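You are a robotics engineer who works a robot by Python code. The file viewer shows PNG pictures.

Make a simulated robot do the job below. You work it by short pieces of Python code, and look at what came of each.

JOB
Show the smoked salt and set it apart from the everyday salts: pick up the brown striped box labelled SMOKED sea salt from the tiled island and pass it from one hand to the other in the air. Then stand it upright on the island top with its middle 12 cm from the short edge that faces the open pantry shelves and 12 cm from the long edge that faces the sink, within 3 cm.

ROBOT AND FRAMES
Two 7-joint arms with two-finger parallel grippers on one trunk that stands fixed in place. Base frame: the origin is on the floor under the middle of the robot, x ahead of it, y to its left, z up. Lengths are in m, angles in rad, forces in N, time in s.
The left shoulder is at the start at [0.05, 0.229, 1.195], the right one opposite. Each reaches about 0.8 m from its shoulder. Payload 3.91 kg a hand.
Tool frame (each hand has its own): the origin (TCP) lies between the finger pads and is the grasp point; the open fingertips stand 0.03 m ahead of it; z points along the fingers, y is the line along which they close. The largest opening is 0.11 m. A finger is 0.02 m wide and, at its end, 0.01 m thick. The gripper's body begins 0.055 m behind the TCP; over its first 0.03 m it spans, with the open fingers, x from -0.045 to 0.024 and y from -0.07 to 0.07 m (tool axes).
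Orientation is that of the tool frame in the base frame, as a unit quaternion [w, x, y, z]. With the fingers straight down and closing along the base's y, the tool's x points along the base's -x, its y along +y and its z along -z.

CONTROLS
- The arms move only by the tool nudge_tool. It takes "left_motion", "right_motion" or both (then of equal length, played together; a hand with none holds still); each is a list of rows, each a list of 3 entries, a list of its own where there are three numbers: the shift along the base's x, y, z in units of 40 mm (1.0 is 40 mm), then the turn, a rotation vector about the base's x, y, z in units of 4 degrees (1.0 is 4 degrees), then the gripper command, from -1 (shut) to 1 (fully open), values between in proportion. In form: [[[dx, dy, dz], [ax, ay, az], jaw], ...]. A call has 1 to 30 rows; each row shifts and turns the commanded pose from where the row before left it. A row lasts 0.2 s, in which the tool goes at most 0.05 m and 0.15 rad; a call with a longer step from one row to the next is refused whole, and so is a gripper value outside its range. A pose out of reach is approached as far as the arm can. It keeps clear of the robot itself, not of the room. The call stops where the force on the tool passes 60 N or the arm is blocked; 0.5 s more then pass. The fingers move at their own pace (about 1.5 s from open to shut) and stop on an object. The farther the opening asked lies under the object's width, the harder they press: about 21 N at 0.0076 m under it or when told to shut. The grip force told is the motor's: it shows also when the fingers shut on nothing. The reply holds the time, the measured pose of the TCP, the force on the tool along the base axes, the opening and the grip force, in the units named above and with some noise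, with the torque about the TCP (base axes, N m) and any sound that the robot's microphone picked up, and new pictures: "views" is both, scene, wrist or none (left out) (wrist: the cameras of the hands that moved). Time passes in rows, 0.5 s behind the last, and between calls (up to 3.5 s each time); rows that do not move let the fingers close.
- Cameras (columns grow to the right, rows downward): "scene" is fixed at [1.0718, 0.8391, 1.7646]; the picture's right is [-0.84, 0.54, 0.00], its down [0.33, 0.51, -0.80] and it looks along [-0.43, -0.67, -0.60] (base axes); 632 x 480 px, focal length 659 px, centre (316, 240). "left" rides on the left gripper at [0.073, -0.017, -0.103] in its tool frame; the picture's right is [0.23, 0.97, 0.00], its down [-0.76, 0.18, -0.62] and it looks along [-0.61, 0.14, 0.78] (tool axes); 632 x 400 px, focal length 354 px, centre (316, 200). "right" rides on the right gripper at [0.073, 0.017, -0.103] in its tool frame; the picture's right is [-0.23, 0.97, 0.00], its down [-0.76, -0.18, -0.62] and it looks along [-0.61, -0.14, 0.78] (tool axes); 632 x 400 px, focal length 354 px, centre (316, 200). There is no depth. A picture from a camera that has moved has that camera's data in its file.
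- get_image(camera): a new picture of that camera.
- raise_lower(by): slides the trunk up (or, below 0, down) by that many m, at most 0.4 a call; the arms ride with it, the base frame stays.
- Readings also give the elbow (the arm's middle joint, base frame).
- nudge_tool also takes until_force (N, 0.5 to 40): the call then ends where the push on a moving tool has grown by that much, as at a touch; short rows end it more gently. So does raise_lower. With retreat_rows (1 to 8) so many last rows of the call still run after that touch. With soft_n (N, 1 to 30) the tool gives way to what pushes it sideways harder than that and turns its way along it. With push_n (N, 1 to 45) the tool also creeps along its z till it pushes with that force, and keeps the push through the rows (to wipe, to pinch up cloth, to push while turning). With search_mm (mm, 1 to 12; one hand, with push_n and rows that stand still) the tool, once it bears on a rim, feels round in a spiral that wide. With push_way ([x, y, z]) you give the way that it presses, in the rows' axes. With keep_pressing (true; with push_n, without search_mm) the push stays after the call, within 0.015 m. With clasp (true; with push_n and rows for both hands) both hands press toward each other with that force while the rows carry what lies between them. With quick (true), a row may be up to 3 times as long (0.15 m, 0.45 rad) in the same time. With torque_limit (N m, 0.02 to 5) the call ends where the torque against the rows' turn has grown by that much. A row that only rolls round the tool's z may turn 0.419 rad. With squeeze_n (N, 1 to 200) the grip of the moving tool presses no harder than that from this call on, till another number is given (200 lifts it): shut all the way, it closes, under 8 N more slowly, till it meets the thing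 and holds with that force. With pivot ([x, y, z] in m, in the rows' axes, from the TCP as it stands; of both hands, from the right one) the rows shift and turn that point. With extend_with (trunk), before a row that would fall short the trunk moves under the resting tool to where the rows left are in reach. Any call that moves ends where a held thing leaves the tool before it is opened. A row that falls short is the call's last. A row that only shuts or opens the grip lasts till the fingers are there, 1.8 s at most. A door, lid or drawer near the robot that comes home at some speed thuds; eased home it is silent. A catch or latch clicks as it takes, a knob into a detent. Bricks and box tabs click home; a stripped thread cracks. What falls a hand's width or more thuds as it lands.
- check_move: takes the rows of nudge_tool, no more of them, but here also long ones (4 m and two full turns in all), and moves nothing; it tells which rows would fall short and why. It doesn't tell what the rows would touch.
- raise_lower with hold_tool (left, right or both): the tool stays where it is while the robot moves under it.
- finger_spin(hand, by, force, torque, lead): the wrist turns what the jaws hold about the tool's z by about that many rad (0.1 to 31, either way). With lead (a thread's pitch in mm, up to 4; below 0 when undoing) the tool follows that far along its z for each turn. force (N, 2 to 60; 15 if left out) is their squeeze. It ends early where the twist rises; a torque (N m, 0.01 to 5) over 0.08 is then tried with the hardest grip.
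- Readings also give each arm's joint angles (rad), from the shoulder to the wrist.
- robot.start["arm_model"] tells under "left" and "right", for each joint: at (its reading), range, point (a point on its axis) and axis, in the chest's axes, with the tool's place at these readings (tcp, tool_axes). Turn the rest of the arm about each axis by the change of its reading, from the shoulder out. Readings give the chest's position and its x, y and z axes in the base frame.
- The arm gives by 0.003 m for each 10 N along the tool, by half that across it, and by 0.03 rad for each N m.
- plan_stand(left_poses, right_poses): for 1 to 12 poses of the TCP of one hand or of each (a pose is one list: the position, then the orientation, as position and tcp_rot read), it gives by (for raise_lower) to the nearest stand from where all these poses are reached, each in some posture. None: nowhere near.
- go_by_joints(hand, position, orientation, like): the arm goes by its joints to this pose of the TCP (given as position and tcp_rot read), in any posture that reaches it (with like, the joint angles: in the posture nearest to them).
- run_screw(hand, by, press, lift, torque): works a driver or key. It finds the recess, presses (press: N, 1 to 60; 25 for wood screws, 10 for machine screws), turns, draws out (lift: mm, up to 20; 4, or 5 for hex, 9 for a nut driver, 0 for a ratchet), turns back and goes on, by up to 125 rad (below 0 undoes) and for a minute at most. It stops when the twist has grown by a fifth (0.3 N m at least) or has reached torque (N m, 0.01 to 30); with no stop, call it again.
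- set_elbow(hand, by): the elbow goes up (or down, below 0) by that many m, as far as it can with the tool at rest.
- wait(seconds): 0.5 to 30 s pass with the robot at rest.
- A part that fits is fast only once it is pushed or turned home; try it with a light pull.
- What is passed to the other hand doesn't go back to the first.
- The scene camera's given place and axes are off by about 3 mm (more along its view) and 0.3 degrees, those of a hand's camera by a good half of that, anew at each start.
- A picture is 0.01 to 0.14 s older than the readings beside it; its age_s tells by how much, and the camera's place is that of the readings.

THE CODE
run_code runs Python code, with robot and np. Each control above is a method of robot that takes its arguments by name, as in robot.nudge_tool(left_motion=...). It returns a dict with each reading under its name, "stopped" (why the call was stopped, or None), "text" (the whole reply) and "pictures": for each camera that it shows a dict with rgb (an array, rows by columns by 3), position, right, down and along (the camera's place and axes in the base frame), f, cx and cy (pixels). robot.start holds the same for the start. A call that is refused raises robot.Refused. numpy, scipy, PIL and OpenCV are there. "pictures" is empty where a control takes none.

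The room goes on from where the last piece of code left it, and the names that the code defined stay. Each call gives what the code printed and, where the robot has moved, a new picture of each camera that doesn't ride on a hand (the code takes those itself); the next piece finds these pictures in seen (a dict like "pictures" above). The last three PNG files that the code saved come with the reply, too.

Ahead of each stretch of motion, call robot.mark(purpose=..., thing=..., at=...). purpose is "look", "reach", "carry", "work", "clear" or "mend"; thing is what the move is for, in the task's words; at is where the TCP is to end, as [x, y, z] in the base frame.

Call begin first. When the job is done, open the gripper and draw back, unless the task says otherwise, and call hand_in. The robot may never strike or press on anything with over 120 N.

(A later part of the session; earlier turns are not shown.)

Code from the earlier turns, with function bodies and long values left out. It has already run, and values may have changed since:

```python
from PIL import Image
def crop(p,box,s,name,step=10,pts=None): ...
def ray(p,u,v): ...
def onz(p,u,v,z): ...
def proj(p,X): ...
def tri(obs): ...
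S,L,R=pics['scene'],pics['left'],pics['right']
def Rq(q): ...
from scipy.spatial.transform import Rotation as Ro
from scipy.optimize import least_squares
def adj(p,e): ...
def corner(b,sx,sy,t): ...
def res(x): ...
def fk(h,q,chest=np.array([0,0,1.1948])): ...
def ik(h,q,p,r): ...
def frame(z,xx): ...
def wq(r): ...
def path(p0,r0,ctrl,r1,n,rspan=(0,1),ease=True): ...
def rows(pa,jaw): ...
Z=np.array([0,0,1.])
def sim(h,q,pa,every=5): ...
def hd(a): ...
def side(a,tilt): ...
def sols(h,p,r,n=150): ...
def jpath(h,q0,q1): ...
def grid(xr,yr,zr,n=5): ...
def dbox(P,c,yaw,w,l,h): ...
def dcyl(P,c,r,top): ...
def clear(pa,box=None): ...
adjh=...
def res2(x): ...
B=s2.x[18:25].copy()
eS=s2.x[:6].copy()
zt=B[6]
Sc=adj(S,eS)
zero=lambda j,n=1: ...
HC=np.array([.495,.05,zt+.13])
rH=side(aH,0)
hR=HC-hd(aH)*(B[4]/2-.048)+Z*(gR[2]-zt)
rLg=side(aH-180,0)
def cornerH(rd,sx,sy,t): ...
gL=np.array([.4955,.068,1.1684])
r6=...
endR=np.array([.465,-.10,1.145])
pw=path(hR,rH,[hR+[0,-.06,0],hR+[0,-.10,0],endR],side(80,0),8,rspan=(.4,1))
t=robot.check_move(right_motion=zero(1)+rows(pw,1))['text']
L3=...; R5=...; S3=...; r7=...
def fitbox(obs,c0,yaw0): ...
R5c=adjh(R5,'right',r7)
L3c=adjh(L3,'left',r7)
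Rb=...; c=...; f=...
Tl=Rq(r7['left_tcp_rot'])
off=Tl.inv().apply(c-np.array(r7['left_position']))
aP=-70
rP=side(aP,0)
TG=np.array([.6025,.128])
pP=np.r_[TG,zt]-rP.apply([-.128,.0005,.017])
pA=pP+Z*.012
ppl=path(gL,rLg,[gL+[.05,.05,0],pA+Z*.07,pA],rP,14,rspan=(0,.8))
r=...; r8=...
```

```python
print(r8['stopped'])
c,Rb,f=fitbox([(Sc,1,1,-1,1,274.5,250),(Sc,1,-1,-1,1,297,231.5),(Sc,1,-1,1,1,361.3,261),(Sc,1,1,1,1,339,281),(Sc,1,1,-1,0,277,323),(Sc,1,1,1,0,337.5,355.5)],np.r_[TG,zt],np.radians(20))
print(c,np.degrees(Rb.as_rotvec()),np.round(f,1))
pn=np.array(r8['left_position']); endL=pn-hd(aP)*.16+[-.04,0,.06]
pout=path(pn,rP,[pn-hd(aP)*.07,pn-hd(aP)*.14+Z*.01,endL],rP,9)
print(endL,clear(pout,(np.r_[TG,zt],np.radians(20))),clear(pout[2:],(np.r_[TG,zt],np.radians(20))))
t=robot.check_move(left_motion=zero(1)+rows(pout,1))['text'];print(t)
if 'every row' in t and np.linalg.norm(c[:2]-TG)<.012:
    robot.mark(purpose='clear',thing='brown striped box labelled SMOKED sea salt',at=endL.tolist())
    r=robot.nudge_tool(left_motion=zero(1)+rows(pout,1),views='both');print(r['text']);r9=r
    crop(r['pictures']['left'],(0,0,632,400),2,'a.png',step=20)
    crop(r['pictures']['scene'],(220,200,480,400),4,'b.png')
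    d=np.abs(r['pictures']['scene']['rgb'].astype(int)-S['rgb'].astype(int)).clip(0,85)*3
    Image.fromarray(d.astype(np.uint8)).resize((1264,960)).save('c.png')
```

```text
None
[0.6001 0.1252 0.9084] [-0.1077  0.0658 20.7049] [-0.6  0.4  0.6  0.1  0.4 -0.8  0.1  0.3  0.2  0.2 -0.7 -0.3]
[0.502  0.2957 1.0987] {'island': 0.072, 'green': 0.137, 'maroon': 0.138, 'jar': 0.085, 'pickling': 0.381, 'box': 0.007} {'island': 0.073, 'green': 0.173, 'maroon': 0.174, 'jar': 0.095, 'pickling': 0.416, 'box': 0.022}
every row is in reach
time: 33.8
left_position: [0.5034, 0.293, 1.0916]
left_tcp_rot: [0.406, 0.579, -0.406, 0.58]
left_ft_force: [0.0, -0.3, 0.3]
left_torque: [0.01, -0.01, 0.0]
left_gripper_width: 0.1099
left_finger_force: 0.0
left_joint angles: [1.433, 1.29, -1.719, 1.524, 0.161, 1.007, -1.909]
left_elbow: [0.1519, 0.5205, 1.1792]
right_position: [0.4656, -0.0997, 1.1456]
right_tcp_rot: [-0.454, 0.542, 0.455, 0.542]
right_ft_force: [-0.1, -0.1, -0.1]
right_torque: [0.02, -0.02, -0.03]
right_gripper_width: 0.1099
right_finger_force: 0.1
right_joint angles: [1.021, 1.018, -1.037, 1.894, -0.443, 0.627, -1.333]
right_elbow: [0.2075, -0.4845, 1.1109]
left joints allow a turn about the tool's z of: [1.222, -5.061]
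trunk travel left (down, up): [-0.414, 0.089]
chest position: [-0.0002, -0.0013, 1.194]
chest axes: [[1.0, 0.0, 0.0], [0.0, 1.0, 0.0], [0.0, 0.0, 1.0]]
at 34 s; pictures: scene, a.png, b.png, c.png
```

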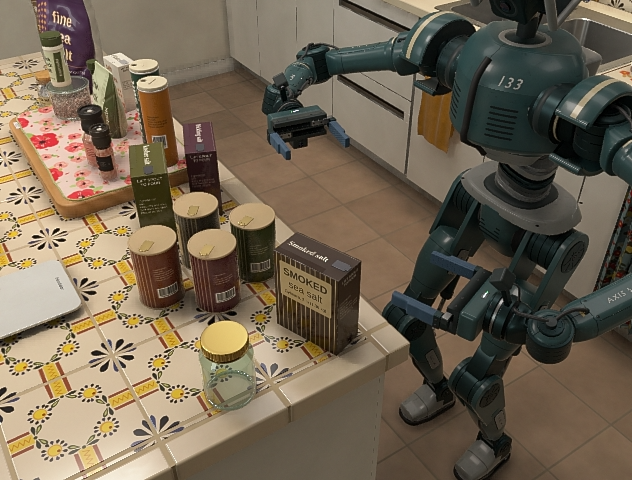

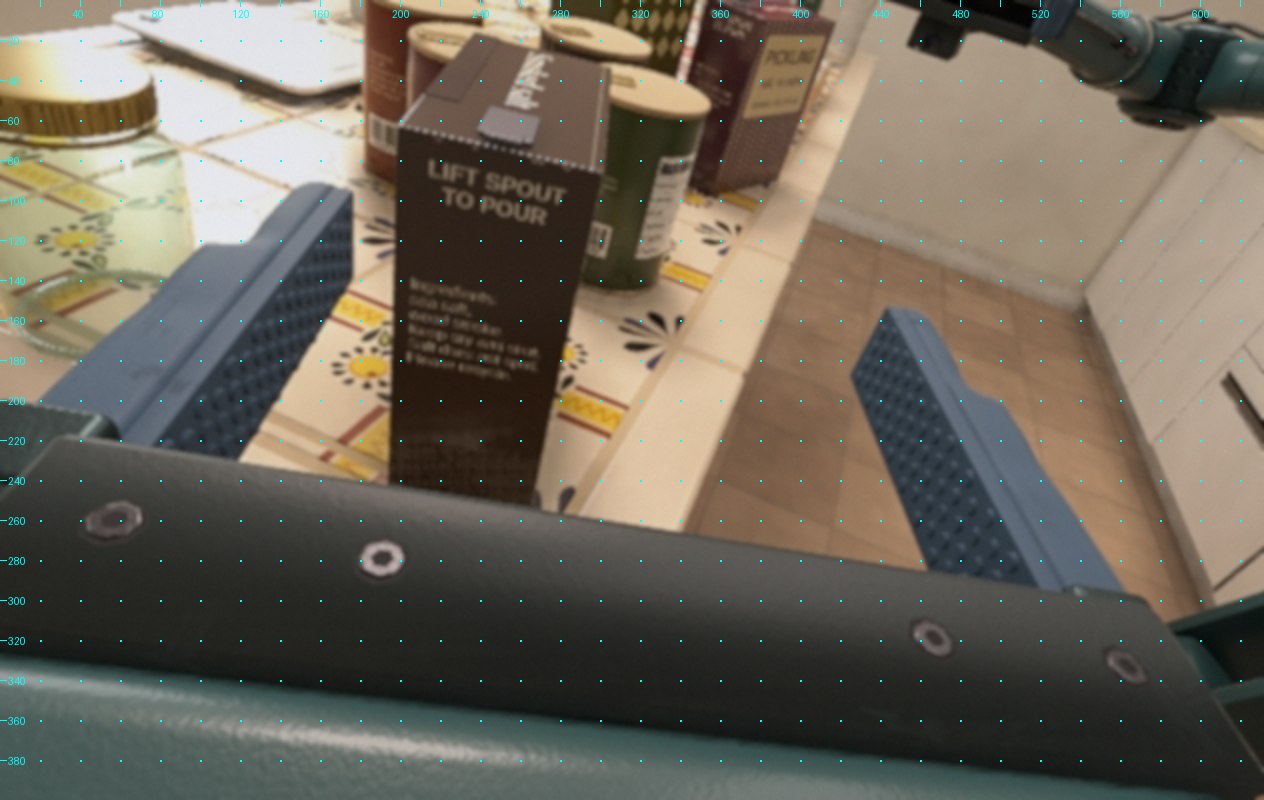

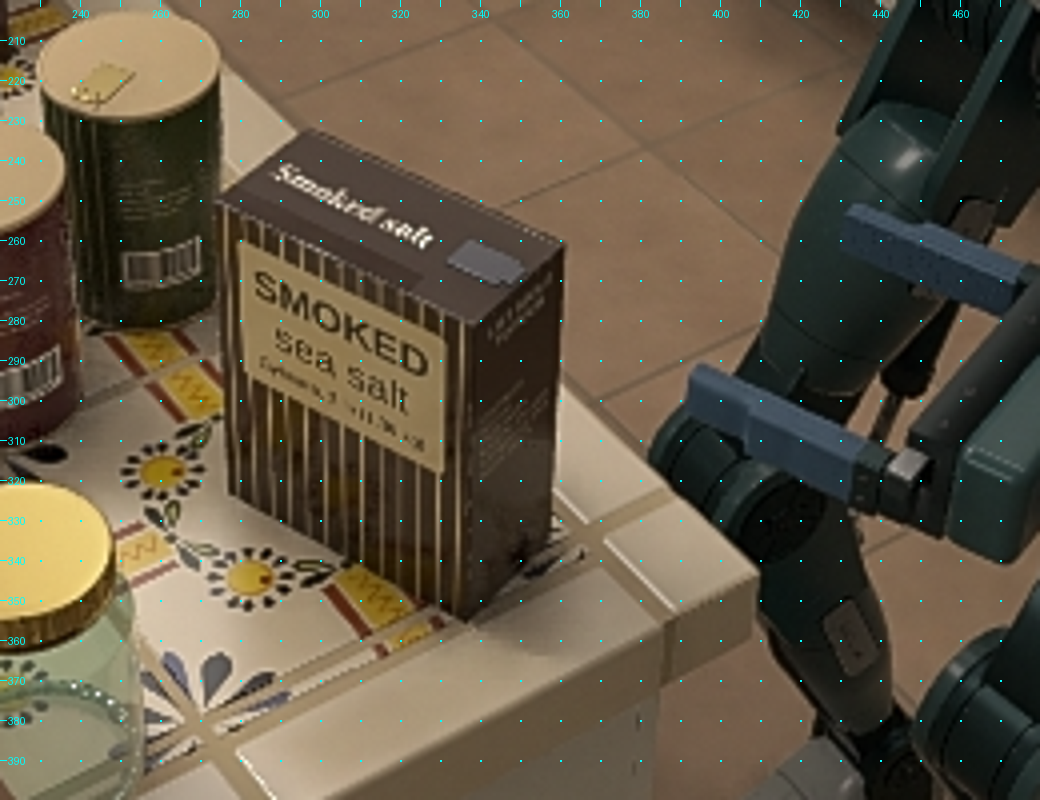

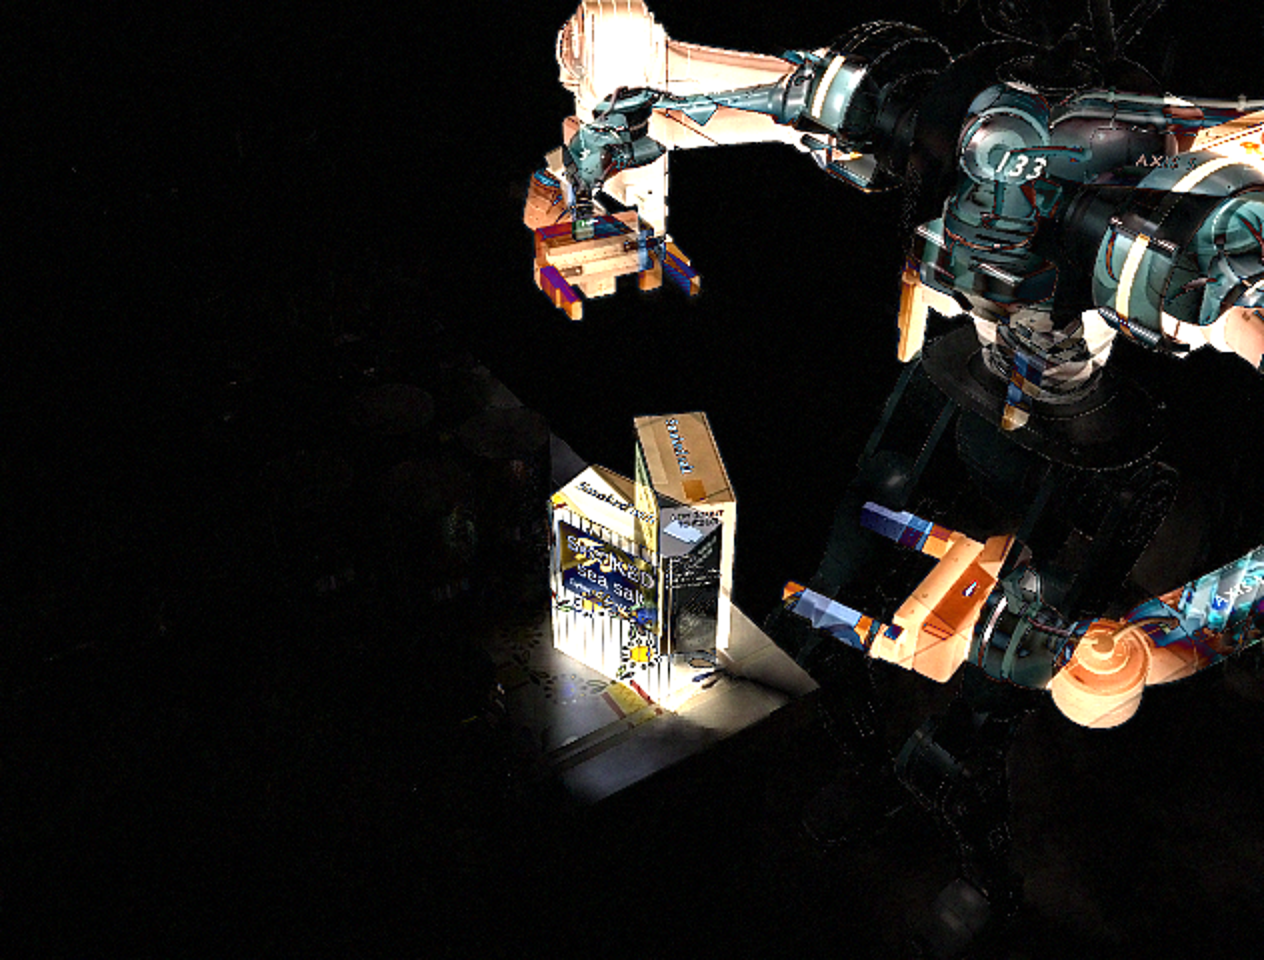

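Request:
hand_in()

```text
Handed in.
```

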